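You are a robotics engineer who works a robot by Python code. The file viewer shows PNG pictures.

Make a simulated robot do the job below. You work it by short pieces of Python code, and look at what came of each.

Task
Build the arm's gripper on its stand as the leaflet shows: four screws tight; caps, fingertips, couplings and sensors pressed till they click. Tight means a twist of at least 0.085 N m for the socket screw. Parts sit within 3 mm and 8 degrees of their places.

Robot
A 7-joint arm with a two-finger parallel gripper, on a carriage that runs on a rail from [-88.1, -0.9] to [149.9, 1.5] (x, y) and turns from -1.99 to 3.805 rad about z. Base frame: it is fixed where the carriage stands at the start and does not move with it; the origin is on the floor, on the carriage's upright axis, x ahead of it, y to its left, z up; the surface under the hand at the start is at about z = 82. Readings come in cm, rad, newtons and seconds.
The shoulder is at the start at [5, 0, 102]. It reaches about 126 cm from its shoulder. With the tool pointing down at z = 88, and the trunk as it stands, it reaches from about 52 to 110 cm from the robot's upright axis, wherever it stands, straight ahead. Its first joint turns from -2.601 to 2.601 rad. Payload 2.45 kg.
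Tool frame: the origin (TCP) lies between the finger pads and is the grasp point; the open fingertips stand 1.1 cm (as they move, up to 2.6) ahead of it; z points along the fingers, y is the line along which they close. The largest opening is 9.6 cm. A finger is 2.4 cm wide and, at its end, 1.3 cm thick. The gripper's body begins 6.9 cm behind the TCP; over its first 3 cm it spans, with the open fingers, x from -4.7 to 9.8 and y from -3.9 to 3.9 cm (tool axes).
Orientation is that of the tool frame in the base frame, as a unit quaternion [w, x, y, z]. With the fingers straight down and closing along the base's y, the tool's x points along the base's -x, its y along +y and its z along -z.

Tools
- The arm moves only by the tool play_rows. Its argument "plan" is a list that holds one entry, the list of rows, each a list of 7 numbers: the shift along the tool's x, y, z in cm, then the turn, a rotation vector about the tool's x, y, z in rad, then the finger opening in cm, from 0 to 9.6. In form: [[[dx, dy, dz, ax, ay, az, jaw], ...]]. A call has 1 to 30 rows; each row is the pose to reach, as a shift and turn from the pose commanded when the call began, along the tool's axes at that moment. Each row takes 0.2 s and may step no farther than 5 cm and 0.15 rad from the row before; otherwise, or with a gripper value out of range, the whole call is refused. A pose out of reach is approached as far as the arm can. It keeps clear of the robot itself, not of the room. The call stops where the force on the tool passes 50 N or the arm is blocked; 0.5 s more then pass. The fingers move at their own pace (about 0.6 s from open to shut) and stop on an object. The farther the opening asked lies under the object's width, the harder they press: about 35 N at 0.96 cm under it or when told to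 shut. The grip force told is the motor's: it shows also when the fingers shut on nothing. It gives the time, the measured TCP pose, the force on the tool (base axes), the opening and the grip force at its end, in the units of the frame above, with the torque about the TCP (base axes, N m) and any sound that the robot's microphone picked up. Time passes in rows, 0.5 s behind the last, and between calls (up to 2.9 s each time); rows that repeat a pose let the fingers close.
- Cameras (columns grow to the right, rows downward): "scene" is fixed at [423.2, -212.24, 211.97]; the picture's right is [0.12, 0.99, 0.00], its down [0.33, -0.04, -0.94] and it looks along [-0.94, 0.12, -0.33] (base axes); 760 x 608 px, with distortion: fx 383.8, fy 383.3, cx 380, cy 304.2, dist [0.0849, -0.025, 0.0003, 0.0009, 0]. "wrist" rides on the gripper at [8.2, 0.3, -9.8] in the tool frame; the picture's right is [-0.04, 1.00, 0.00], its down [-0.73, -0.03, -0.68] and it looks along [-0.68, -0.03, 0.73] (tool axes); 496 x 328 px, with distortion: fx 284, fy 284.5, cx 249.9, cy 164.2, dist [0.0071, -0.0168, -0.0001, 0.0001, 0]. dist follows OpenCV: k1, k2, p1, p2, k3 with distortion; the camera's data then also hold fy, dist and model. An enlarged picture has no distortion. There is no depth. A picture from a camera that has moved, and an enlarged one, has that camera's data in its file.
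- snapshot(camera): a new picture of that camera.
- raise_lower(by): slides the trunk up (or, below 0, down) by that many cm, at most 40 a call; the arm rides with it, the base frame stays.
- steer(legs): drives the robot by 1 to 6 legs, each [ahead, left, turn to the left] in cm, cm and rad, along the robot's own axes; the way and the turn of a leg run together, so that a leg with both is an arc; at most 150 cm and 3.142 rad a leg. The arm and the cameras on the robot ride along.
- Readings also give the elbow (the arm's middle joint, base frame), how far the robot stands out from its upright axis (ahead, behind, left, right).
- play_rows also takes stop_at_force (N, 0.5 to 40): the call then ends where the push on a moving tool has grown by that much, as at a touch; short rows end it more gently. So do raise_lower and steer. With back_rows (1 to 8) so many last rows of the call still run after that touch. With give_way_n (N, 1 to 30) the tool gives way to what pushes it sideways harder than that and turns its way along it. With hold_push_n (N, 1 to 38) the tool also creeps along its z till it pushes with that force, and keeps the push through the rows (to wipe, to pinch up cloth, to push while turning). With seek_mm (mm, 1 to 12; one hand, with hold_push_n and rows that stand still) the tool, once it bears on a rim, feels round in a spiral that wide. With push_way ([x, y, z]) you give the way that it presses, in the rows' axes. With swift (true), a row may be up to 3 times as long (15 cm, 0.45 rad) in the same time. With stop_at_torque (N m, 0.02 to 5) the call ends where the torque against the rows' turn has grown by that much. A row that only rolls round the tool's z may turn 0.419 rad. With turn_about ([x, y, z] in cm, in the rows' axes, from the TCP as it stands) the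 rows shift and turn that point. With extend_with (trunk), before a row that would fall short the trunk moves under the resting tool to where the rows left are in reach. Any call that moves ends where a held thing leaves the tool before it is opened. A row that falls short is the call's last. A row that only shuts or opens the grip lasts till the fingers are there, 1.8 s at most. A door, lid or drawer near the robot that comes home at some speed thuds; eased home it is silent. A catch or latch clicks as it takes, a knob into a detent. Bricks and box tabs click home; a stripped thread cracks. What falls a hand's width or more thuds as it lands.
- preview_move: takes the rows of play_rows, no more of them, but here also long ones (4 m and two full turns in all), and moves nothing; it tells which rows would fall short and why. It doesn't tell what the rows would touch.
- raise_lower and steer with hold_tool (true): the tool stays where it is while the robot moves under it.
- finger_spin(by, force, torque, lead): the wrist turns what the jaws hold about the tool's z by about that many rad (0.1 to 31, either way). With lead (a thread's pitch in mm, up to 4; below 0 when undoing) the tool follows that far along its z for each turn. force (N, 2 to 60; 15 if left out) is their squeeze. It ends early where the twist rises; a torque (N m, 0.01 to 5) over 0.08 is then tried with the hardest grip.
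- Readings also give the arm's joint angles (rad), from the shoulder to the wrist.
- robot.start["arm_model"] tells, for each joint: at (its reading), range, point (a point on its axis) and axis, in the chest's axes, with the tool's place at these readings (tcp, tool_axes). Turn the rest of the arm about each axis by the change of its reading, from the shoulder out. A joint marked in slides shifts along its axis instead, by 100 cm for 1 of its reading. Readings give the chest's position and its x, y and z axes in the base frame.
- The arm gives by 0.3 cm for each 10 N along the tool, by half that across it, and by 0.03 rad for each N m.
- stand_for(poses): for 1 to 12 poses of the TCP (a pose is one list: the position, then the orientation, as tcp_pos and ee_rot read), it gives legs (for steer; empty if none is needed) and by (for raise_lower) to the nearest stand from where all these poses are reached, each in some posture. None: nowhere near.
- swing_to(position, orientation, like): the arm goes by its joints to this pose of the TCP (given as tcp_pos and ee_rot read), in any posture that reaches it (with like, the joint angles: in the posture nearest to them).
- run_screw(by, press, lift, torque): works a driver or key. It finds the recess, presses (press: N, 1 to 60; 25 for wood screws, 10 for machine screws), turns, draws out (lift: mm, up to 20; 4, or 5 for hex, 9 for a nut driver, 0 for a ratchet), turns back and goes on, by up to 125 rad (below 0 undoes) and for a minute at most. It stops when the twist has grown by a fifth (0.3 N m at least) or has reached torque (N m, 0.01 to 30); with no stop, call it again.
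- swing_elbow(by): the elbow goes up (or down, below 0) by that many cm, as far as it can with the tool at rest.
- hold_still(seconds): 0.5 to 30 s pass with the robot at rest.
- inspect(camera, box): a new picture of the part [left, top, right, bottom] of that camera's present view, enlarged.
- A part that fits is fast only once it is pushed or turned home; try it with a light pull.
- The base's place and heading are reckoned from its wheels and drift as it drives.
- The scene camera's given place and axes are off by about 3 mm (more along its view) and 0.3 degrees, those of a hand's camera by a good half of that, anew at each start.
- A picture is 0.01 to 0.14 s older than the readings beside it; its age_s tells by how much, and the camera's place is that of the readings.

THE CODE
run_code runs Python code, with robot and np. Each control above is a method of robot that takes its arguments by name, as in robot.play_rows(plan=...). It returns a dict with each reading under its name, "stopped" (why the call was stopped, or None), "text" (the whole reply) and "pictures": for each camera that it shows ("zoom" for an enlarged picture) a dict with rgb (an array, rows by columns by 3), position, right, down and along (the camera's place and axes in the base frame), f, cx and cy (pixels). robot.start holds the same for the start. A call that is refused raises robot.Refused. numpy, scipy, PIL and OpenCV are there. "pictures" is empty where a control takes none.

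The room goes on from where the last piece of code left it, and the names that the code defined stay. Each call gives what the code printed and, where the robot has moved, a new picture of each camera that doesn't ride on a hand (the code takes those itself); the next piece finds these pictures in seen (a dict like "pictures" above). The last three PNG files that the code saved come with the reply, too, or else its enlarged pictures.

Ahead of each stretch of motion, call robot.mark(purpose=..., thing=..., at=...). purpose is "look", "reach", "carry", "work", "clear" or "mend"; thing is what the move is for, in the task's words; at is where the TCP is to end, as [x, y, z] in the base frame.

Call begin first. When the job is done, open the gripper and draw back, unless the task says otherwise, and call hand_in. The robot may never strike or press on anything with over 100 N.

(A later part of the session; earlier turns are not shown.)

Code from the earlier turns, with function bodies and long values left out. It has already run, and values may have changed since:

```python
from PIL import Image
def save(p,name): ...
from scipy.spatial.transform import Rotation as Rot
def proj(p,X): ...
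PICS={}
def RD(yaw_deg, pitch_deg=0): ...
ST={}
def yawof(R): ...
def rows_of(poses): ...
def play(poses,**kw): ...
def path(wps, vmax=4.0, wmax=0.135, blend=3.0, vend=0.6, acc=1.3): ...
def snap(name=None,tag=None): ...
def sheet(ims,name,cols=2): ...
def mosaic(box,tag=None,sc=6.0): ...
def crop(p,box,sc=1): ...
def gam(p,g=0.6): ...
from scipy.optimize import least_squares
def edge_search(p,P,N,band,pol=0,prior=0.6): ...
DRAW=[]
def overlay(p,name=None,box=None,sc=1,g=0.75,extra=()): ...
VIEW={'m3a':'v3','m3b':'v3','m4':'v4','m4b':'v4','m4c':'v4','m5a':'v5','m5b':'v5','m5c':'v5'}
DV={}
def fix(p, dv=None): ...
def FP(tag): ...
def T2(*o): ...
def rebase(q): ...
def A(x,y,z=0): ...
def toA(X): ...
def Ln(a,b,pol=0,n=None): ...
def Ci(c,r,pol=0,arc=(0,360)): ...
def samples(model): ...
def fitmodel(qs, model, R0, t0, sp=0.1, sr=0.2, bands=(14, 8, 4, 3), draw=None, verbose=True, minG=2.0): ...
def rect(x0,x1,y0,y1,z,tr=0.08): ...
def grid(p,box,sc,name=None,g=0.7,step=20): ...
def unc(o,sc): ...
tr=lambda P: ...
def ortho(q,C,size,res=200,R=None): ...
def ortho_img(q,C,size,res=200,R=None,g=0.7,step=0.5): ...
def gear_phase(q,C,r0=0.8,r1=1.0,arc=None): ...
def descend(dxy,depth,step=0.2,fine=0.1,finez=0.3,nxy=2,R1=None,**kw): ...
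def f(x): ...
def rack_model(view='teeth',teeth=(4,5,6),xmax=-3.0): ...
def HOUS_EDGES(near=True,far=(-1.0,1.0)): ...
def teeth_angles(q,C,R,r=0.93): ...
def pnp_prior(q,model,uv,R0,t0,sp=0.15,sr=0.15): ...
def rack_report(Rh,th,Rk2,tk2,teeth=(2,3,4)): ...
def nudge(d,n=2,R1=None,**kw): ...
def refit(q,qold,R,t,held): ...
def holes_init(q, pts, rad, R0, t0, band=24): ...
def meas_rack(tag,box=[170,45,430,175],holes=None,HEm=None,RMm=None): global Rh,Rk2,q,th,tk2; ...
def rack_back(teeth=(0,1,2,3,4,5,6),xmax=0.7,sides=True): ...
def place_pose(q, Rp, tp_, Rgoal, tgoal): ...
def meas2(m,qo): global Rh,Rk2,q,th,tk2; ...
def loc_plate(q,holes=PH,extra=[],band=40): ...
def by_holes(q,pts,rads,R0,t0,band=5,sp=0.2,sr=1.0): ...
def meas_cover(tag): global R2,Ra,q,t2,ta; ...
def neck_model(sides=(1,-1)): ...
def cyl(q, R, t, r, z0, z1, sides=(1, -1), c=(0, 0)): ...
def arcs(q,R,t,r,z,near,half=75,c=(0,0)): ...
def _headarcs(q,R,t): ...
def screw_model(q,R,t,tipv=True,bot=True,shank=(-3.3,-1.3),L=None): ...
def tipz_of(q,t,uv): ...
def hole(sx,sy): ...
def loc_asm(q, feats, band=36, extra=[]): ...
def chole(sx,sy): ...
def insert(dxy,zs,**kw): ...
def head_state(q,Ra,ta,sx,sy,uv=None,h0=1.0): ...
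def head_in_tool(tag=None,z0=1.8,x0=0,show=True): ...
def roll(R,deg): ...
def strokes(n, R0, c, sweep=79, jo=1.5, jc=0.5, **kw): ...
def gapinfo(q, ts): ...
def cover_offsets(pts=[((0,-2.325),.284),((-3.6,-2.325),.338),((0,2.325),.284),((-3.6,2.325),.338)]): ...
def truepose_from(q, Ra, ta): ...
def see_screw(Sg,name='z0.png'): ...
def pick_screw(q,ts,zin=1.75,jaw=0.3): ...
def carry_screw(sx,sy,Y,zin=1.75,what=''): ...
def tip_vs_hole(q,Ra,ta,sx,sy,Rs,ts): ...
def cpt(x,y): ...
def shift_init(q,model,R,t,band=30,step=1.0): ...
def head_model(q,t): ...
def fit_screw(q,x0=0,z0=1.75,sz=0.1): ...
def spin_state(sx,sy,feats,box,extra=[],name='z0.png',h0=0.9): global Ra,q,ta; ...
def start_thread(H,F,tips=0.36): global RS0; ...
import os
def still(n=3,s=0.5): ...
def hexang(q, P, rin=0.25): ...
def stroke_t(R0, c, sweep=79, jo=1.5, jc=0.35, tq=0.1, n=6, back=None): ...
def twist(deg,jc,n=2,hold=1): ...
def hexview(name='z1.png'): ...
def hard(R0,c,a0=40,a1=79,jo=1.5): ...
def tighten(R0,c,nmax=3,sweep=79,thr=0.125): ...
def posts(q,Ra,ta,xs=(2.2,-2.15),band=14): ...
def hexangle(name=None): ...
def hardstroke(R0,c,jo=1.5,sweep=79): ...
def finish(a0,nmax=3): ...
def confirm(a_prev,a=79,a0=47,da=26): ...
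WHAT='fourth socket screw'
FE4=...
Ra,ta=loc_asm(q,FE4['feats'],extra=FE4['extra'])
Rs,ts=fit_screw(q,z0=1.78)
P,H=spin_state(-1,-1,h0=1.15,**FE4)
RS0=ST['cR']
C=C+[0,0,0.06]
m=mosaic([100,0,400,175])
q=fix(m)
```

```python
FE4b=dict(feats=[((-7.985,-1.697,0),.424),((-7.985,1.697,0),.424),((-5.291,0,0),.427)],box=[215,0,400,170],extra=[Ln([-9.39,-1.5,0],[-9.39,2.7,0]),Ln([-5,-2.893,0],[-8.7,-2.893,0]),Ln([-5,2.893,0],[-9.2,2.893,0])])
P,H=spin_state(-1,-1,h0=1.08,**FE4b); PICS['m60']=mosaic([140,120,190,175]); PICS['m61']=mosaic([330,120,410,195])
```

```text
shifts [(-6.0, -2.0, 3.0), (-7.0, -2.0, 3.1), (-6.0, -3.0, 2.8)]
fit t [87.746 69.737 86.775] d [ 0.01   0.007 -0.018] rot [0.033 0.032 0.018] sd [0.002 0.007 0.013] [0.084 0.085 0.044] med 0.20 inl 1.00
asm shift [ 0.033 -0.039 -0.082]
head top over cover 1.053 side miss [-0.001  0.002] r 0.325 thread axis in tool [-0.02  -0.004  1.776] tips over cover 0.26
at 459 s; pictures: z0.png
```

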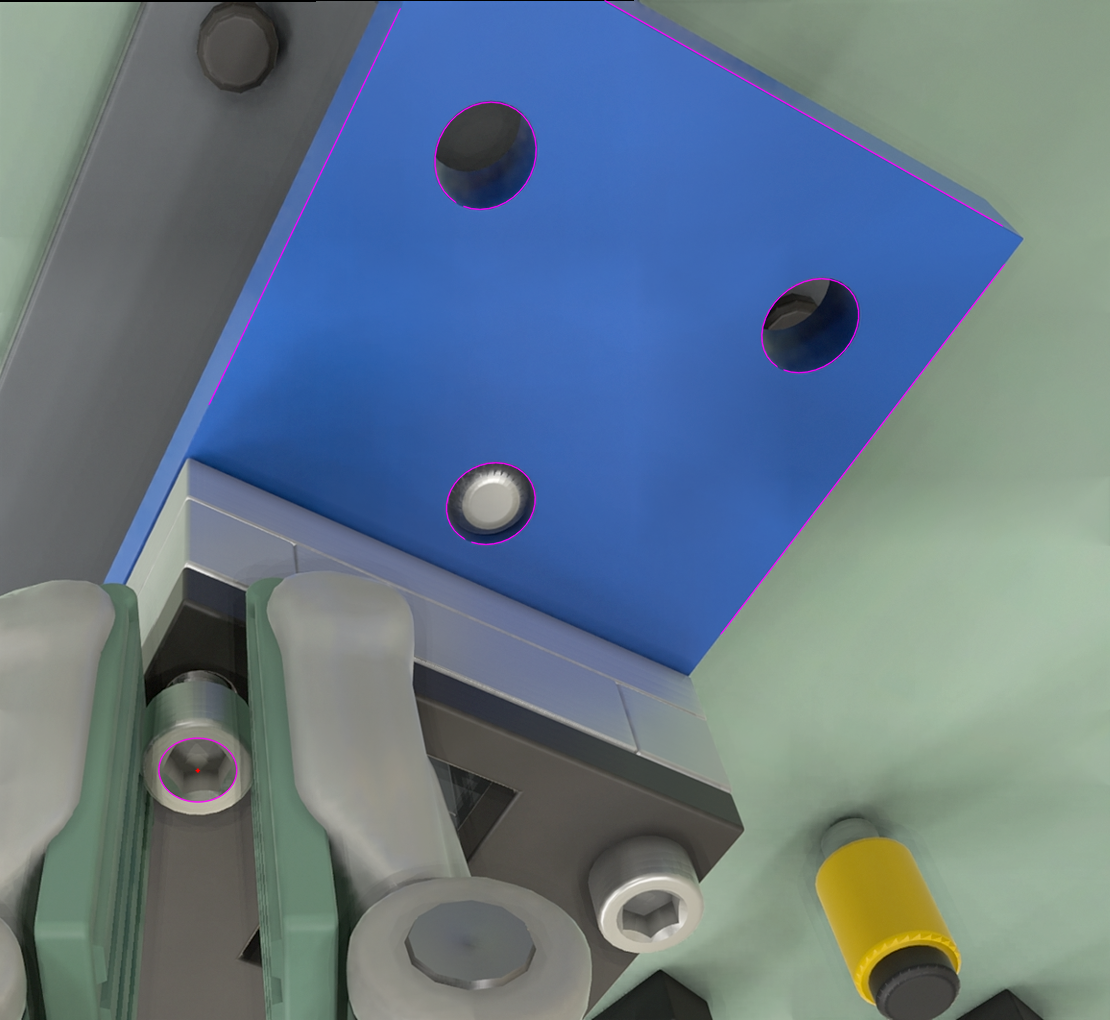

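```python
for k in range(6):
    r=strokes(3,RS0,C)
    if r['stopped'] or np.linalg.norm(r['force'])>12: break
P,H=spin_state(-1,-1,h0=0.68,**FE4b); a1=hexangle()
```

```text
t=467.6 p=[84.07, 67.61, 92.29] yaw=28.02 z=(-0.000,0.002) F=[-0.4, 0.1, -0.2] T=[-0.01, -0.01, 0.0] w=0.99 g=23.4 q=[-1.143, 1.573, 0.093, 0.093, 0.0, -1.569, 1.15] stopped=None
   >> joints allow a turn about the tool's z of: [1.745, -4.014]
t=477.3 p=[84.1, 67.6, 92.26] yaw=27.91 z=(-0.003,0.003) F=[0.8, 1.3, 0.7] T=[0.0, 0.03, 0.01] w=0.96 g=17.1 q=[-1.141, 1.571, 0.093, 0.093, 0.003, -1.569, 1.15] stopped=None
   >> joints allow a turn about the tool's z of: [1.745, -4.014]
t=486.7 p=[84.11, 67.59, 92.33] yaw=28.13 z=(0.000,0.000) F=[0.4, 0.0, -0.3] T=[0.03, 0.03, 0.03] w=0.99 g=22.5 q=[-1.143, 1.573, 0.093, 0.093, -0.002, -1.573, 1.148] stopped=None
   >> joints allow a turn about the tool's z of: [1.745, -4.014]
t=496.6 p=[84.04, 67.54, 92.23] yaw=27.77 z=(0.000,0.000) F=[0.9, -0.2, -0.9] T=[0.03, 0.02, 0.02] w=0.95 g=22.4 q=[-1.143, 1.573, 0.093, 0.093, 0.002, -1.574, 1.152] stopped=None
   >> joints allow a turn about the tool's z of: [1.745, -4.014]
t=506.0 p=[84.04, 67.54, 92.21] yaw=28.02 z=(0.002,0.000) F=[1.2, -0.6, 0.4] T=[0.0, -0.04, -0.02] w=0.95 g=14.9 q=[-1.143, 1.573, 0.093, 0.093, -0.002, -1.573, 1.15] stopped=None
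   >> joints allow a turn about the tool's z of: [1.745, -4.014]
t=516.1 p=[84.09, 67.44, 92.29] yaw=27.77 z=(-0.002,0.001) F=[-0.5, -0.8, -0.8] T=[0.02, -0.01, 0.03] w=1.0 g=17.5 q=[-1.141, 1.571, 0.093, 0.093, 0.003, -1.569, 1.152] stopped=None
   >> joints allow a turn about the tool's z of: [1.745, -4.014]
shifts [(15.0, -8.0, 2.9), (18.0, -6.0, 3.1), (13.0, -4.0, 2.8)]
fit t [87.59  69.835 86.951] d [ 0.012  0.01  -0.024] rot [0.036 0.006 0.003] sd [0.002 0.007 0.013] [0.084 0.086 0.045] med 0.20 inl 0.99
asm shift [-0.123  0.059  0.094]
head top over cover 0.678 side miss [-0.001  0.003] r 0.325 thread axis in tool [ 0.029 -0.006  2.121] tips over cover 0.23
   hex 53
at 516 s; pictures: scene, z0.png
```

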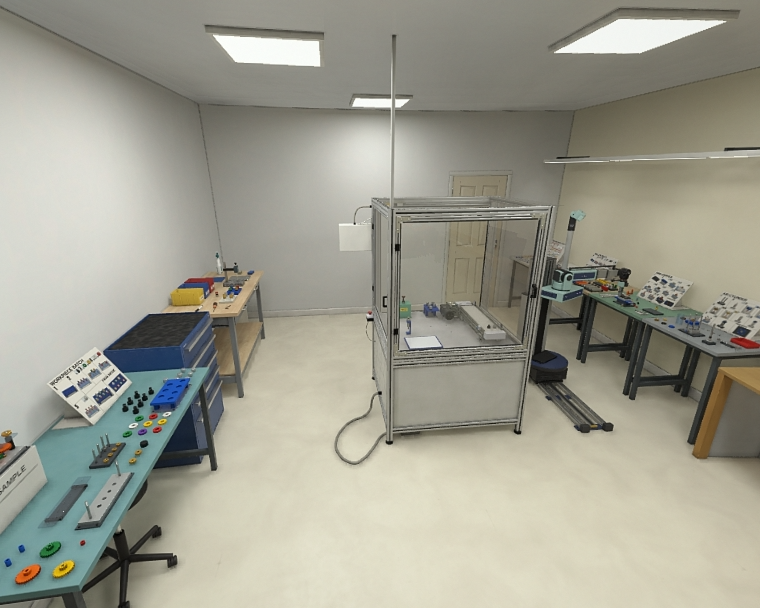

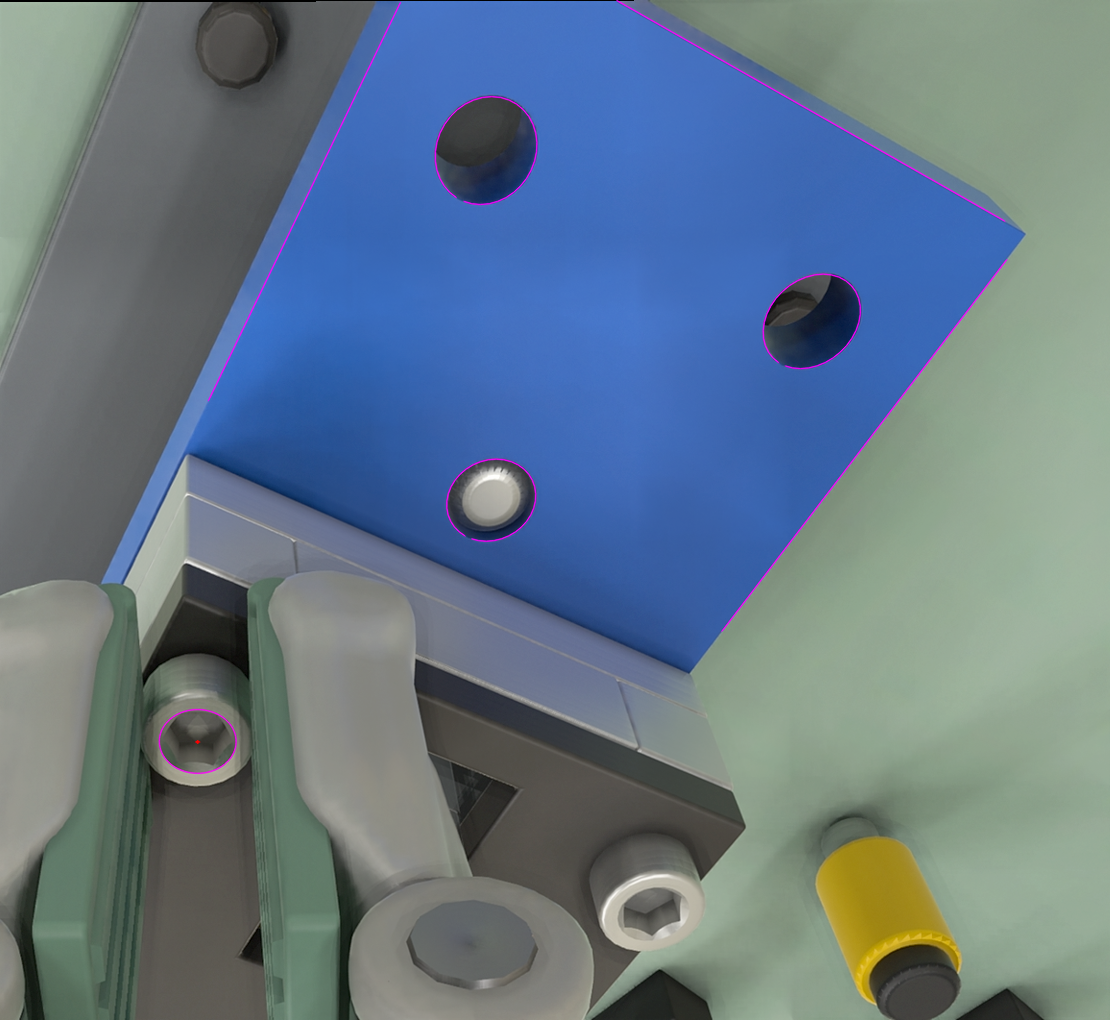

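```python
a1=finish(a1,nmax=4)
P,H=spin_state(-1,-1,h0=0.63,**FE4b)
```

```text
t=519.9 p=[84.04, 67.46, 92.36] yaw=27.91 z=(-0.002,0.001) F=[-0.5, -0.4, 0.1] T=[0.0, 0.03, 0.01] w=0.9 g=35.0 q=[-1.143, 1.573, 0.093, 0.093, 0.002, -1.571, 1.148] stopped=None
   >> joints allow a turn about the tool's z of: [1.745, -4.014]
   hex 32
turned 21 twist 0.01 None
t=523.7 p=[84.02, 67.46, 92.33] yaw=28.13 z=(-0.003,0.003) F=[1.6, -0.1, -0.3] T=[0.04, 0.02, 0.04] w=0.97 g=34.5 q=[-1.143, 1.573, 0.093, 0.093, 0.002, -1.569, 1.148] stopped=None
   >> joints allow a turn about the tool's z of: [1.745, -4.014]
   hex 9
turned 23 twist 0.04 None
t=527.7 p=[83.99, 67.48, 92.39] yaw=28.38 z=(0.001,0.004) F=[-0.1, -0.1, 0.8] T=[0.01, 0.0, 0.2] w=0.9 g=35.3 q=[-1.143, 1.574, 0.093, 0.093, 0.0, -1.569, 1.145] stopped=None
   >> joints allow a turn about the tool's z of: [1.745, -4.014]
   hex 39
turned 30 twist 0.2 0.1
shifts [(13.0, -2.0, 3.0), (11.0, 1.0, 3.1), (9.0, 0.0, 2.7)]
fit t [87.667 69.818 86.878] d [ 0.008 -0.004 -0.014] rot [ 0.029  0.009 -0.074] sd [0.002 0.007 0.013] [0.084 0.085 0.045] med 0.15 inl 0.98
asm shift [-0.046  0.042  0.022]
head top over cover 0.630 side miss [-0.002  0.005] r 0.325 thread axis in tool [-0.002 -0.007  2.306] tips over cover 0.37
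at 528 s; pictures: scene, z1.png, z0.png
```

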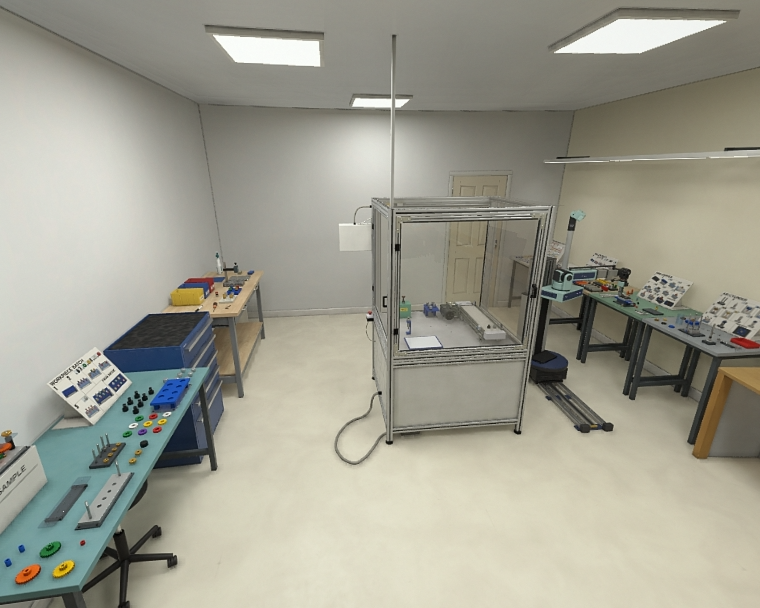

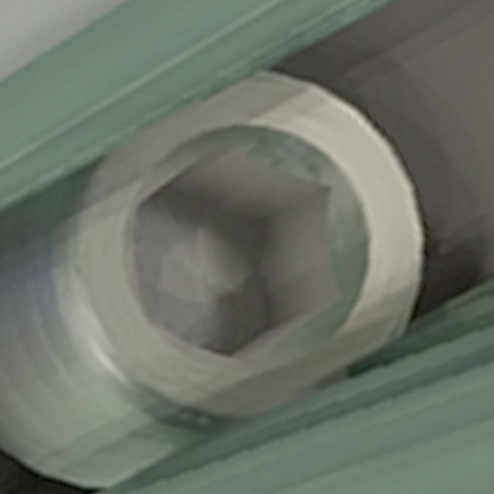

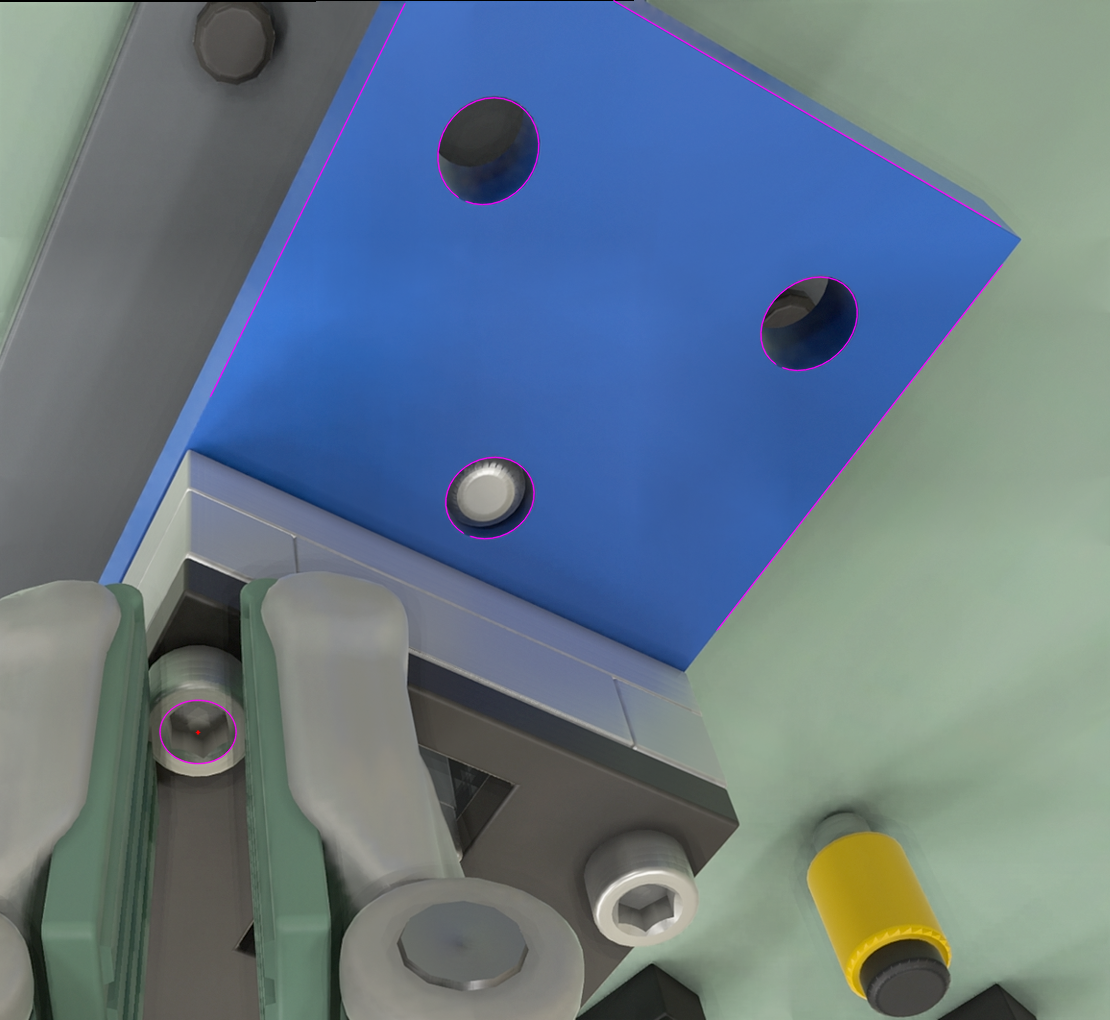

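```python
save(gam(crop(PICS['m9b'],[0,0,450,456],2),0.8),'z0.png'); save(gam(PICS['m12b'],0.8),'z1.png'); save(gam(crop(PICS['m3b'],[560,130,860,560],2.5),0.8),'z2.png')
print(VIEW); print({k:np.round(v,3) for k,v in DV.items()})
```

```text
{'m3a': 'v3', 'm3b': 'v3', 'm4': 'v4', 'm4b': 'v4', 'm4c': 'v4', 'm5a': 'v5', 'm5b': 'v5', 'm5c': 'v5', 'm6': 'v6', 'm7': 'v7', 'm7b': 'v7', 'm8': 'v8', 'm8b': 'v8', 'm9': 'v9', 'm9b': 'v9', 'm9c': 'v9', 'm9d': 'v9', 'm10': 'v10', 'm11': 'v11', 'm12': 'v12', 'm12b': 'v12', 'm12c': 'v12', 'm13': 'v13', 'm13b': 'v13', 'm14': 'v14', 'm14b': 'v14', 'm15': 'v15', 'm16': 'v16', 'm17': 'v17', 'm17a': 'v17', 'm17c': 'v17', 'm18': 'v18', 'm19': 'v19', 'm20': 'v20', 'm21': 'v21', 'm25': 'v25', 'm32': 'v32', 'm40': 'v40'}
{'v3': array([ 0.033,  0.025,  0.008,  0.   , -0.001, -0.   ]), 'v4': array([ 0.066, -0.034,  0.041, -0.   ,  0.   , -0.   ]), 'v5': array([ 0.016, -0.01 , -0.033, -0.001,  0.   , -0.001]), 'v6': array([-0.036, -0.037, -0.081,  0.   , -0.   ,  0.001]), 'v8': array([0.029, 0.056, 0.016, 0.   , 0.   , 0.001]), 'v9': array([ 0.036, -0.011,  0.066,  0.   , -0.   , -0.   ]), 'v13': array([ 0.05 , -0.046, -0.046, -0.   ,  0.001, -0.001]), 'v17': array([-0.052, -0.012, -0.04 , -0.   ,  0.   , -0.001]), 'v7': array([ 0.031,  0.029,  0.105,  0.001, -0.   ,  0.   ]), 'v32': array([-0.144,  0.096, -0.018, -0.001, -0.001,  0.001]), 'v40': array([-0.088, -0.037, -0.001,  0.   ,  0.   ,  0.   ])}
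at 528 s; pictures: z0.png, z1.png, z2.png
```

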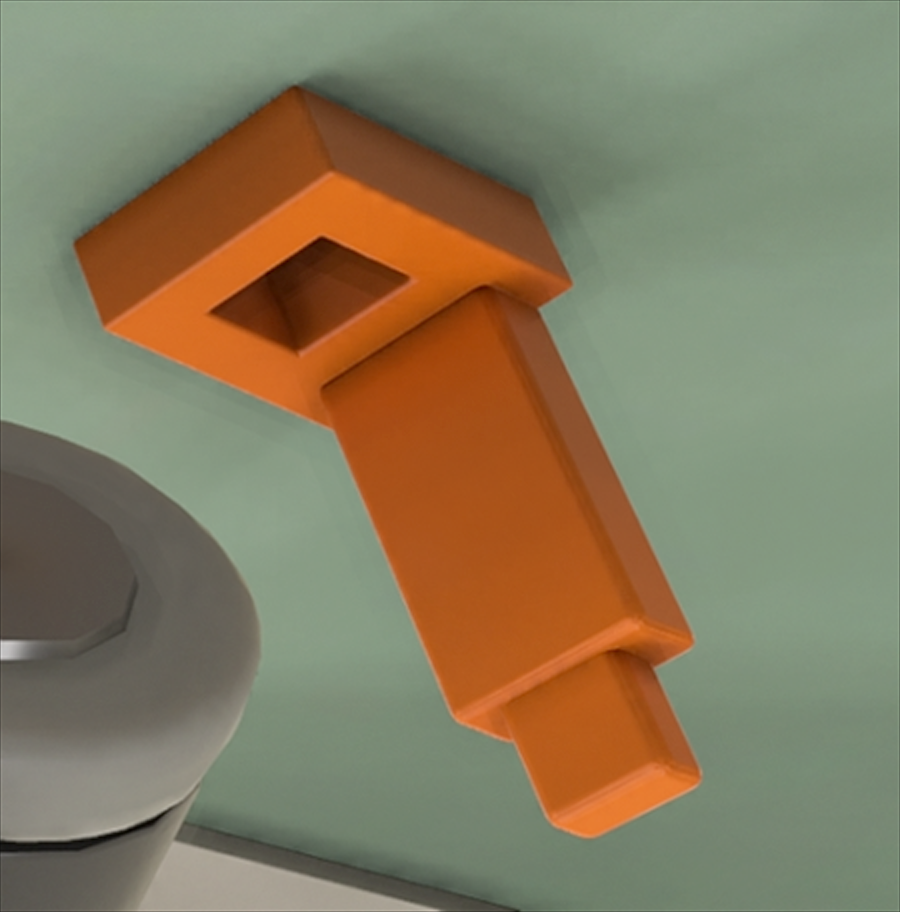

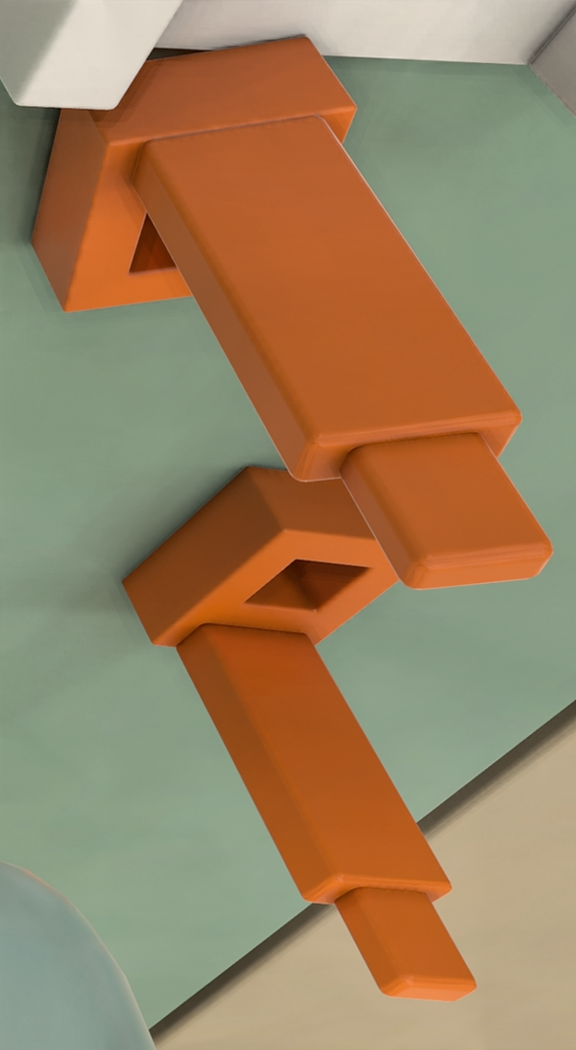

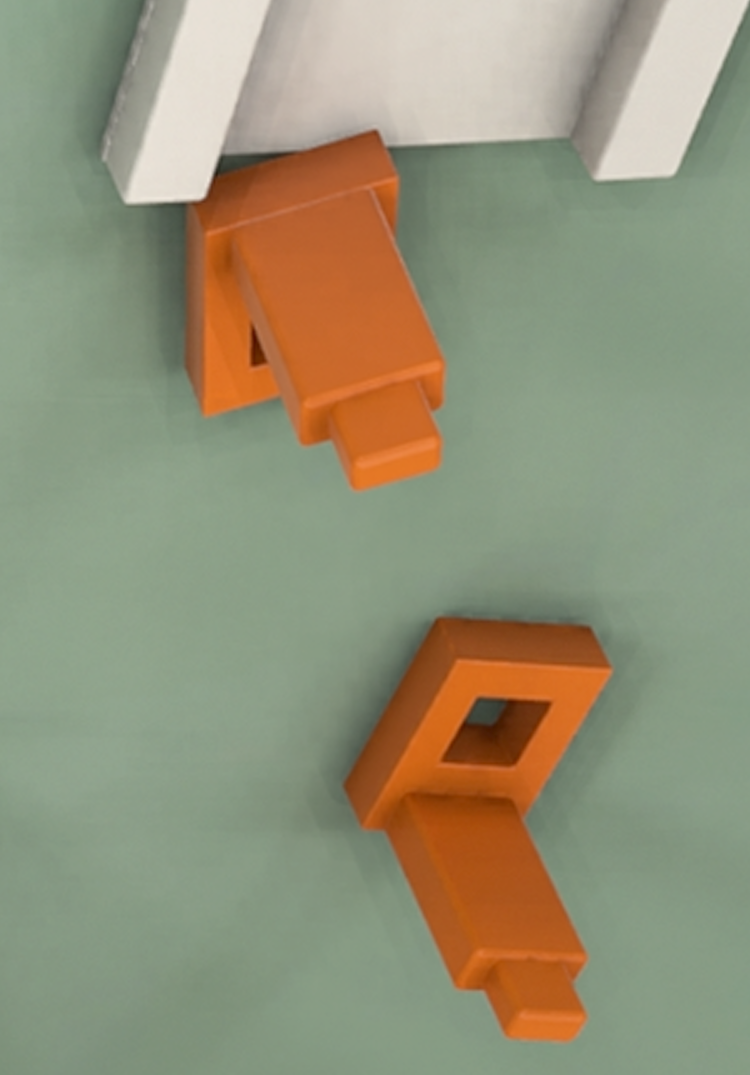

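```python
OBS=[]
def ob(tag,who,sc,off,lst):
    for (u,v),e in lst: OBS.append((tag,who,(u-(sc-1)/2)/sc+off[0],(v-(sc-1)/2)/sc+off[1],e))
ob('m9b','B',2,(0,0),[((295,86),'-a,c,0'),((330,172),'-a,c,h0'),((75,244),'-a,-c,0'),((105,329),'-a,-c,h0'),((533,198),'b,c,0'),((571,284),'b,c,h0'),((322,236),'-s,s,h0'),((415,279),'s,s,h0'),((300,354),'s,-s,h0'),((207,314),'-s,-s,h0'),((488,286),'u0,uw,h0'),((320,390),'u0,-uw,h0'),((638,620),'u0,uw,h1'),((694,642),'b,uw,h1'),((453,718),'u0,-uw,h1'),((665,765),'t0,tw,h2'),((702,778),'t1,tw,h2'),((590,838),'t1,-tw,h2'),((551,824),'t0,-tw,h2')])
ob('m12b','B',1,(0,0),[((283,531),'-a,-c,h0'),((249,466),'-a,-c,0'),((157,644),'b,-c,h0'),((122,582),'b,-c,0'),((296,560),'-s,-s,h0'),((370,567),'-s,s,h0'),((317,611),'s,s,h0'),((245,603),'s,-s,h0'),((330,876),'u0,-uw,h1'),((452,887),'u0,uw,h1'),((304,900),'b,-uw,h1'),((398,978),'t0,-tw,h2'),((477,986),'t0,tw,h2'),((460,1001),'t1,tw,h2'),((381,994),'t1,-tw,h2')])
ob('m12b','A',1,(0,0),[((108,146),'b,c,h0'),((356,108),'b,-c,h0'),((305,35),'b,-c,0'),((66,311),'-a,c,h0'),((31,243),'-a,c,0'),((129,273),'-s,s,h0'),((312,440),'b,uw,h1'),((522,414),'b,-uw,h1'),((298,482),'u0,uw,h1'),((416,565),'t1,tw,h2'),((553,547),'t1,-tw,h2'),((411,590),'t0,tw,h2'),((538,578),'t0,-tw,h2')])
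ob('m3b','B',2.5,(560,130),[((457,660),'-a,-c,h0'),((612,668),'-a,c,h0'),((440,617),'-a,-c,0'),((592,626),'-a,c,0'),((362,828),'b,-c,h0'),((344,788),'b,-c,0'),((478,698),'-s,-s,h0'),((552,702),'-s,s,h0'),((515,767),'s,s,h0'),((440,764),'s,-s,h0'),((477,952),'u0,-uw,h1'),((587,958),'u0,uw,h1'),((460,988),'b,-uw,h1'),((517,1013),'t0,-tw,h2'),((586,1016),'t0,tw,h2'),((574,1041),'t1,tw,h2'),((507,1038),'t1,-tw,h2')])
ob('m3b','A',2.5,(560,130),[((207,233),'b,c,h0'),((398,177),'b,-c,h0'),((378,130),'b,-c,0'),((205,416),'-a,c,h0'),((186,368),'-a,c,0'),((303,404),'b,uw,h1'),((444,365),'b,-uw,h1'),((303,445),'u0,uw,h1'),((354,461),'t1,tw,h2'),((441,437),'t1,-tw,h2'),((355,490),'t0,tw,h2'),((440,467),'t0,-tw,h2')])
nm=['a','b','c','h0','s','u0','uw','h1','t0','t1','tw','h2']; x0=[1.05,1.7,1.09,0.9,0.5,1.05,0.8,4.2,1.15,1.6,0.5,5.2]
QS={t:FP(t) for t in('m9b','m12b','m3b')}; tg=list(QS)
def res(x):
    D=dict(zip(nm,x[:12])); out=[]
    for tag,who,u,v,e in OBS:
        k=12 if who=='A' else 15; R=Rot.from_euler('z',x[k+2]); X=R.apply(eval(e,{},D))+[x[k],x[k+1],x[18]]+x[19+3*tg.index(tag):22+3*tg.index(tag)]
        out+=list(proj(QS[tag],X)[0]-[u,v])
    return np.r_[out,x[19:]/0.08,(x[18]-81.9)/0.03]
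s=least_squares(res,np.r_[x0,64.7,94.2,-1.2,59.5,100.2,1.2,81.9,np.zeros(9)],loss='cauchy',f_scale=1.5)
OF=dict(zip(nm,s.x[:12])); print({k:round(float(v),3) for k,v in OF.items()}); print('A',s.x[12:14],np.degrees(s.x[14]),'B',s.x[15:17],np.degrees(s.x[17]),s.x[18],s.x[19:],'rms',np.sqrt(np.mean(s.fun**2)))
FA=(Rot.from_euler('z',s.x[14]),np.array([*s.x[12:14],s.x[18]])); FB=(Rot.from_euler('z',s.x[17]),np.array([*s.x[15:17],s.x[18]]))
```

```text
{'a': 1.089, 'b': 1.672, 'c': 1.087, 'h0': 0.957, 's': 0.529, 'u0': 1.059, 'uw': 0.772, 'h1': 4.335, 't0': 1.115, 't1': 1.512, 'tw': 0.469, 'h2': 5.475}
A [63.463 93.836] -72.00529060584515 B [58.776 99.815] 83.73531463649218 81.89024524186101 [ 0.064  0.001 -0.113 -0.235  0.058 -0.131 -0.001 -0.242  0.073] rms 6.109265626829578
at 528 s; pictures: none, as the robot has not moved
```

```python
rr=s.fun[:2*len(OBS)].reshape(-1,2)
for o,e in zip(OBS,rr):
    if np.abs(e).max()>4: print(o[0],o[1],o[4],np.round(e,1))
def fboxes(D): return [(-D['a'],D['b'],-D['c'],D['c'],0,D['h0']),(D['u0'],D['b'],-D['uw'],D['uw'],D['h0'],D['h1']),(D['t0'],D['t1'],-D['tw'],D['tw'],D['h1'],D['h2'])]
def box_edges(b,tr=0.09):
    x0,x1,y0,y1,z0,z1=b; E=[]
    for z in(z0,z1): E+=rect(x0,x1,y0,y1,z,tr)
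    for x in(x0,x1):
        for y in(y0,y1): E.append(Ln([x,y,z0+tr],[x,y,z1-tr]))
    return E
def hidden(o,X,boxes,eps=0.015):
    h=np.zeros(len(X),bool); d=X-o
    for b in boxes:
        lo=np.array(b[0::2])+eps; hi=np.array(b[1::2])-eps
        t0=(lo-o)/d; t1=(hi-o)/d; tn=np.minimum(t0,t1).max(1); tf=np.maximum(t0,t1).min(1); h|=(tn<tf)&(tn<1)
    return h
def vis_model(q,R,t,edges,boxes,occ=None,minlen=0.15):
    o=R.inv().apply(q['position']-t); M=[]
    for e in edges:
        n=max(3,int(np.linalg.norm(e[2]-e[1])/0.04)); X=np.linspace(e[1],e[2],n); v=~hidden(o,X,boxes)
        if occ is not None: v&=~occ(R.apply(X)+t)
        i=0
        while i<n:
            if v[i]:
                j=i
                while j+1<n and v[j+1]: j+=1
                if np.linalg.norm(X[j]-X[i])>minlen: M.append(Ln(X[i],X[j]))
                i=j
            i+=1
    return M
def fedges(D):
    B=fboxes(D); E=box_edges(B[0])+[e for e in box_edges(B[1]) if not(e[1][2]==e[2][2]==D['h0'])]+[e for e in box_edges(B[2]) if not(e[1][2]==e[2][2]==D['h1'])]
    return E+rect(-D['s'],D['s'],-D['s'],D['s'],D['h0'],0.06)
def fmodel(q,R,t,occ=None): return vis_model(q,R,t,fedges(OF),fboxes(OF),occ)
DRAW.clear(); ims=[]
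for k,(tag,who) in enumerate([('m9b','B'),('m12b','AB'),('m3b','AB')]):
    qq=QS[tag]; dv=s.x[19+3*tg.index(tag):22+3*tg.index(tag)]
    for w in who:
        R,t=FA if w=='A' else FB
        for e in fmodel(qq,R,t+dv): DRAW.append((qq,proj(qq,R.apply([e[1],e[2]])+t+dv),None))
ims=[overlay(QS['m9b'],sc=1.5),overlay(QS['m12b']),overlay(QS['m3b'],box=[560,130,860,560],sc=2.2)]; sheet(ims,'z0.png',cols=3)
```

```text
m12b B u0,-uw,h1 [7.5 1.1]
m12b B t0,-tw,h2 [12.7  3.2]
m12b B t0,tw,h2 [6.1 0.9]
m12b B t1,-tw,h2 [6.1 0.2]
m12b A b,c,h0 [-5.4 21.5]
m12b A b,-c,h0 [-16.   21.3]
m12b A b,-c,0 [-15.1  29.9]
m12b A -a,c,h0 [ 0.1 29.3]
m12b A -a,c,0 [ 0.4 32.5]
m12b A -s,s,h0 [-1.  26.8]
m12b A b,-uw,h1 [-7.4 -0.6]
m12b A t1,tw,h2 [ 7.7 -2.4]
m12b A t0,-tw,h2 [-0.3 -4.4]
m3b A b,c,h0 [-0.8  8.3]
m3b A b,-c,h0 [-1.4  7.5]
m3b A b,-c,0 [-2.3  9. ]
m3b A -a,c,h0 [ 0.3 10.7]
m3b A -a,c,0 [ 0.2 12.5]
at 528 s; pictures: none, as the robot has not moved
```

```python
def res(x):
    D=dict(zip(nm,x[:12])); out=[]
    for tag,who,u,v,e in OBS:
        k=12 if who=='A' else 18; R=Rot.from_rotvec([x[k+4],x[k+5],0])*Rot.from_euler('z',x[k+3]); X=R.apply(eval(e,{},D))+x[k:k+3]+x[24+3*tg.index(tag):27+3*tg.index(tag)]
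        out+=list(proj(QS[tag],X)[0]-[u,v])
    return np.r_[out,x[24:]/0.08,(x[20]-81.9)/0.03]
s=least_squares(res,np.r_[x0,64.7,94.2,81.9,-1.2,0,0,59.5,100.2,81.9,1.4,0,0,np.zeros(9)]); s=least_squares(res,s.x,loss='cauchy',f_scale=2)
OF=dict(zip(nm,s.x[:12])); print({k:round(float(v),3) for k,v in OF.items()}); print('A',s.x[12:15],np.degrees(s.x[15:18]),'B',s.x[18:21],np.degrees(s.x[21:24]),s.x[24:],'rms',np.sqrt(np.mean(s.fun**2)))
mk=lambda k:(Rot.from_rotvec([s.x[k+4],s.x[k+5],0])*Rot.from_euler('z',s.x[k+3]),s.x[k:k+3].copy()); FA,FB=mk(12),mk(18)
DRAW.clear()
for k,(tag,who) in enumerate([('m9b','B'),('m12b','AB'),('m3b','AB')]):
    qq=QS[tag]; dv=s.x[24+3*tg.index(tag):27+3*tg.index(tag)]
    for w in who:
        R,t=FA if w=='A' else FB
        for e in fmodel(qq,R,t+dv): DRAW.append((qq,proj(qq,R.apply([e[1],e[2]])+t+dv),None))
ims=[overlay(QS['m9b'],sc=1.5),overlay(QS['m12b']),overlay(QS['m3b'],box=[560,130,860,560],sc=2.2)]; sheet(ims,'z0.png',cols=3)
```

```text
{'a': 1.078, 'b': 1.668, 'c': 1.078, 'h0': 0.957, 's': 0.528, 'u0': 1.058, 'uw': 0.766, 'h1': 4.303, 't0': 1.163, 't1': 1.575, 'tw': 0.458, 'h2': 5.41}
A [63.616 93.198 82.013] [-71.429  -4.019  -0.433] B [58.715 99.667 81.899] [84.     0.165  0.235] [ 0.024 -0.001  0.012 -0.009  0.027 -0.028 -0.014 -0.026  0.01 ] rms 1.461484584357737
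at 528 s; pictures: none, as the robot has not moved
```

View z0.png

```text
The path z0.png is not an absolute path, it should start with `/`. Maybe you meant /z0.png?
```

```python
print(os.getcwd())
def fit_dims(items,D0,edges_fn,boxes_fn,free,bands=(4,3,2.5),sp=0.15,sr=1.5):
    # items: (q,R,t,occ); poses are free per item, dims shared
    D=dict(D0); P=[np.zeros(6) for _ in items]
    for bd in bands:
        data=[]
        for (q,R,t,occ),p in zip(items,P):
            R1,t1=Rot.from_rotvec(p[3:])*R,t+p[:3]; o=R1.inv().apply(q['position']-t1); rec=[]
            for i,e in enumerate(edges_fn(D)):
                n=max(4,int(np.linalg.norm(e[2]-e[1])/0.06)); s_=(np.arange(n)+.5)/n; X=e[1]+np.outer(s_,e[2]-e[1]); v=~hidden(o,X,boxes_fn(D))
                if occ is not None: v&=~occ(R1.apply(X)+t1)
                if v.sum()<2: continue
                Pp=proj(q,R1.apply(X[v])+t1); T=Pp[-1]-Pp[0]; N=np.tile(np.array([T[1],-T[0]])/np.linalg.norm(T),(len(Pp),1)); E,g=edge_search(q,Pp,N,bd); k=g>2
                if k.any(): rec.append((i,s_[v][k],E[k],N[k]))
            data.append(rec)
        def f(x):
            Dx=dict(D); Dx.update(zip(free,x[:len(free)])); ed=edges_fn(Dx); out=[]
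            for j,((q,R,t,occ),rec) in enumerate(zip(items,data)):
                p=x[len(free)+6*j:len(free)+6*j+6]; R1,t1=Rot.from_rotvec(p[3:])*R,t+p[:3]
                X=np.concatenate([ed[i][1]+np.outer(s_,ed[i][2]-ed[i][1]) for i,s_,E,N in rec]); E=np.concatenate([r_[2] for r_ in rec]); N=np.concatenate([r_[3] for r_ in rec])
                r_=((proj(q,R1.apply(X)+t1)-E)*N).sum(1); out+=[np.sign(r_)*np.sqrt(np.log1p(r_**2))/1.5,p[:3]/sp,p[3:]/np.radians(sr)]
            return np.concatenate(out)
        s_=least_squares(f,np.r_[[D[k] for k in free],np.concatenate(P)],x_scale=[.01]*len(free)+[.01,.01,.01,.001,.001,.001]*len(items)); D.update(zip(free,s_.x[:len(free)])); P=list(s_.x[len(free):].reshape(-1,6))
    return D,[(Rot.from_rotvec(p[3:])*R,t+p[:3]) for (q,R,t,occ),p in zip(items,P)]
occA=lambda X:hidden(FA[0].inv().apply(QS['m12b']['position']-FA[1]),FA[0].inv().apply(X-FA[1]),fboxes(OF),-0.05)
items=[(QS['m9b'],*FB,None),(QS['m12b'],*FB,occA),(QS['m12b'],*FA,None),(QS['m3b'],*FB,None),(QS['m3b'],*FA,None)]
OF2,PS=fit_dims(items,OF,fedges,fboxes,nm,sp=0.03); print({k:round(float(v),3) for k,v in OF2.items()}); OF=OF2
DRAW.clear()
for (qq,_,_,occ),(R,t) in zip(items,PS):
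    print(t,np.degrees(R.as_euler('xyz')))
    for e in fmodel(qq,R,t,occ): DRAW.append((qq,proj(qq,R.apply([e[1],e[2]])+t),None))
ims=[overlay(QS['m9b'],sc=1.5),overlay(QS['m12b']),overlay(QS['m3b'],box=[560,130,860,560],sc=2.2)]; sheet(ims,'z1.png',cols=3); Image.open('z1.png').save('z2.png')
```

```text
/workdir/runs/start0
{'a': 1.095, 'b': 1.654, 'c': 1.09, 'h0': 0.95, 's': 0.531, 'u0': 1.094, 'uw': 0.788, 'h1': 4.359, 't0': 1.16, 't1': 1.595, 'tw': 0.456, 'h2': 5.414}
[58.737 99.657 81.904] [ 0.091  0.109 83.198]
[58.743 99.659 81.882] [-0.179  0.117 84.381]
[63.608 93.219 81.99 ] [ -1.085  -3.956 -71.212]
[58.714 99.663 81.886] [ 0.177 -0.467 84.032]
[63.608 93.158 82.008] [ -1.144  -4.239 -71.667]
at 528 s; pictures: none, as the robot has not moved
```

View /workdir/runs/start0/z1.png

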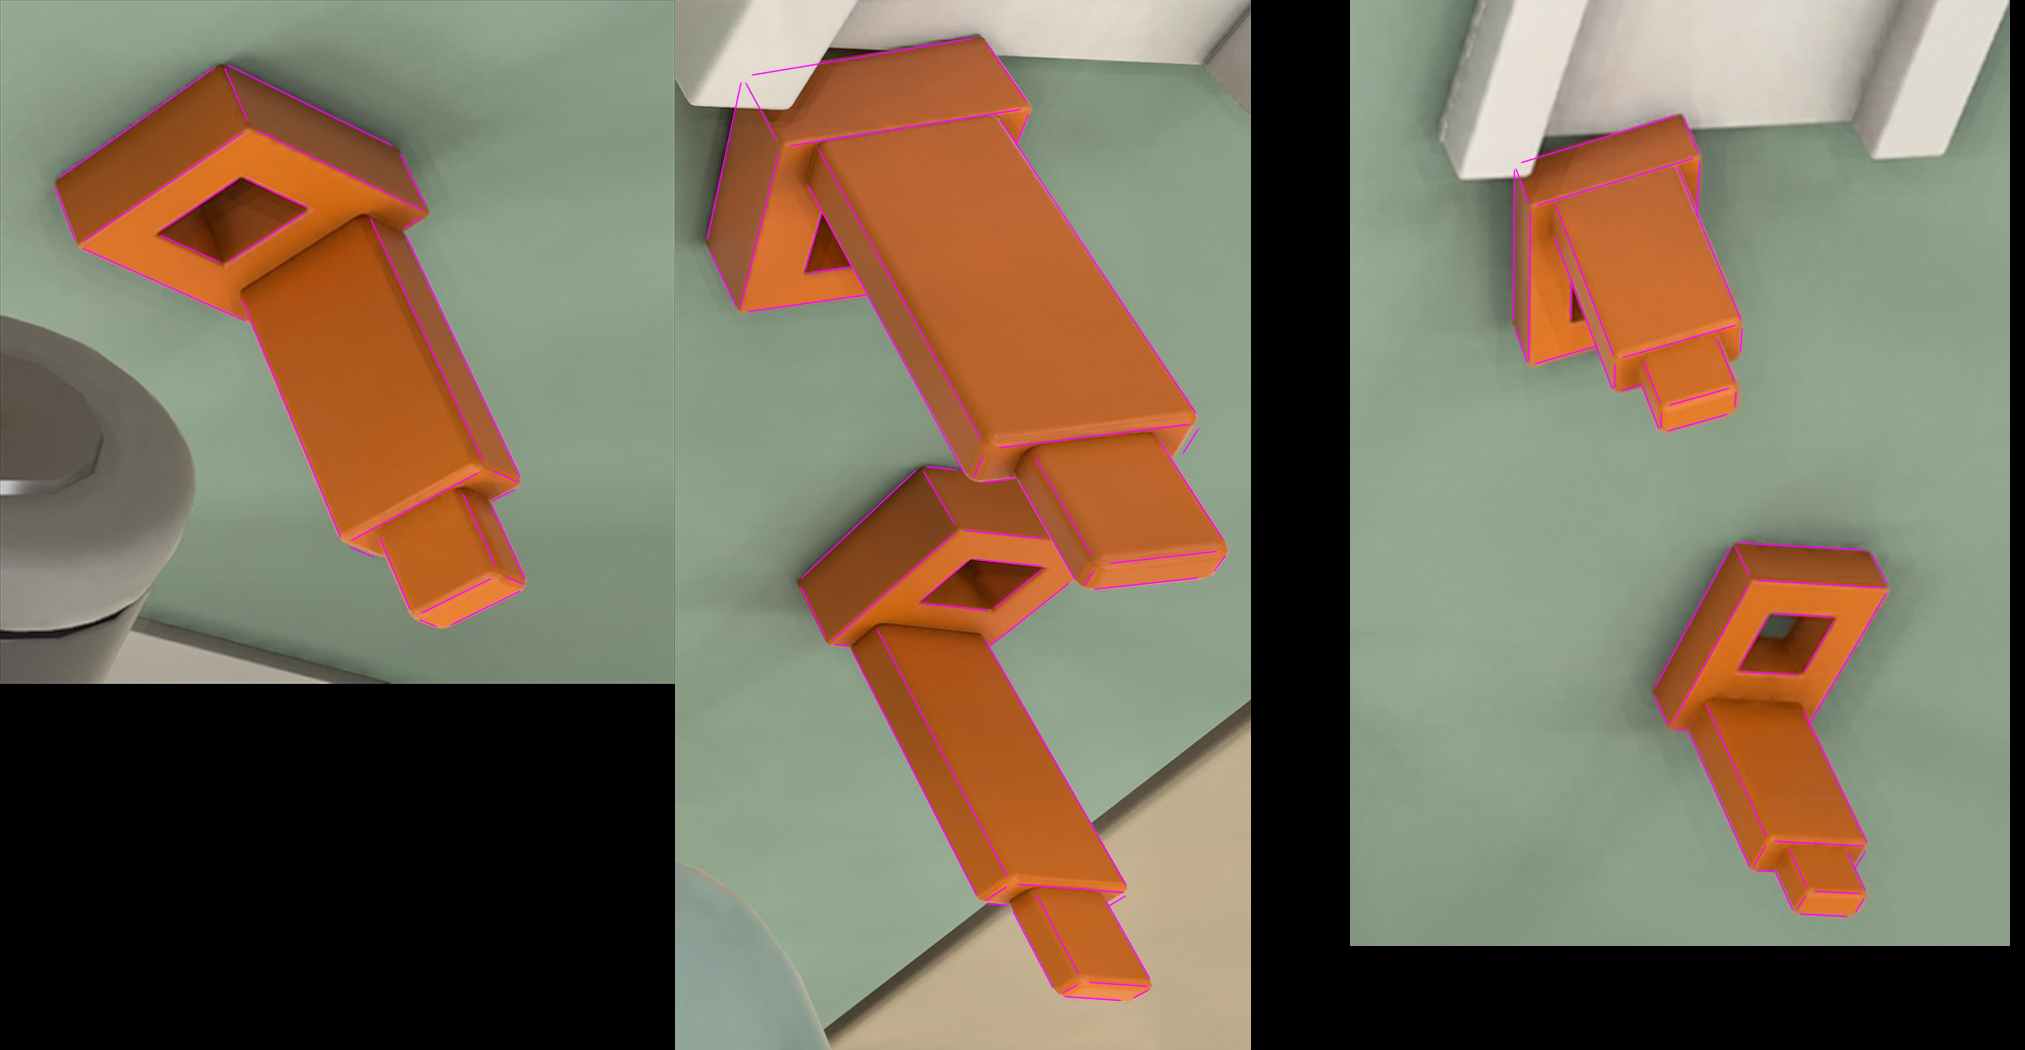

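```python
FA=PS[2]; FB=(Rot.from_euler('z',83.9,degrees=True),np.array([58.73,99.66,81.9]))
XU=1.365; ZG=2.4+2.57
def fgrasp(F,rev,up=0):
    R,t=F; return t+R.apply([XU,0,ZG+up]), R*RD(180 if rev else 0)
WHAT='first orange finger'; G,RG=fgrasp(FA,True); Gp,_=fgrasp(FA,True,4.3); print(G,yawof(RG),RG.as_matrix()[:,2])
GB,RGB=fgrasp(FB,False); print(robot.preview_move(plan=[rows_of([(ST['cp']+[0,0,4],ST['cR'],1.6),(Gp,RG,2.7),(G,RG,2.7),(GB+[0,0,5],RGB,2.7),(GB,RGB,2.7)])])['text'])
p0=ST['cp'].copy(); R0=ST['cR']
robot.mark(purpose='reach',thing=WHAT,at=list(G))
ps=[(p0,R0,1.6)]; ST['jaw']=1.6
ps+=path([(p0+[0,0,3.4],R0,1.6),(fgrasp(FA,True,7.0)[0]+[0.8,-1,0],RG,2.7),(Gp,RG,2.7)],blend=1.2)
print(len(ps)); r=play(ps)
m=mosaic([170,40,340,190]); q=fix(m); DRAW.clear()
for e in fmodel(q,*FA): DRAW.append((q,proj(q,FA[0].apply([e[1],e[2]])+FA[1]),None))
overlay(q,'z0.png'); p=snap(); Image.fromarray(p['rgb']).resize((992,656),Image.LANCZOS).save('z1.png')
```

```text
[64.025 92.285 87.041] 108.7879604893633 [ 0.004 -0.071 -0.997]
every row is in reach
16
t=532.1 p=[63.81, 92.27, 91.3] yaw=108.94 z=(0.009,-0.077) F=[-0.4, 0.5, 0.3] T=[0.01, -0.01, 0.01] w=2.66 g=0.0 q=[-1.342, 1.56, 0.241, 0.241, 0.012, -1.635, -0.065] stopped=None
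   >> joints allow a turn about the tool's z of: [2.967, -2.793]
at 532 s; pictures: scene, z0.png, z1.png
```

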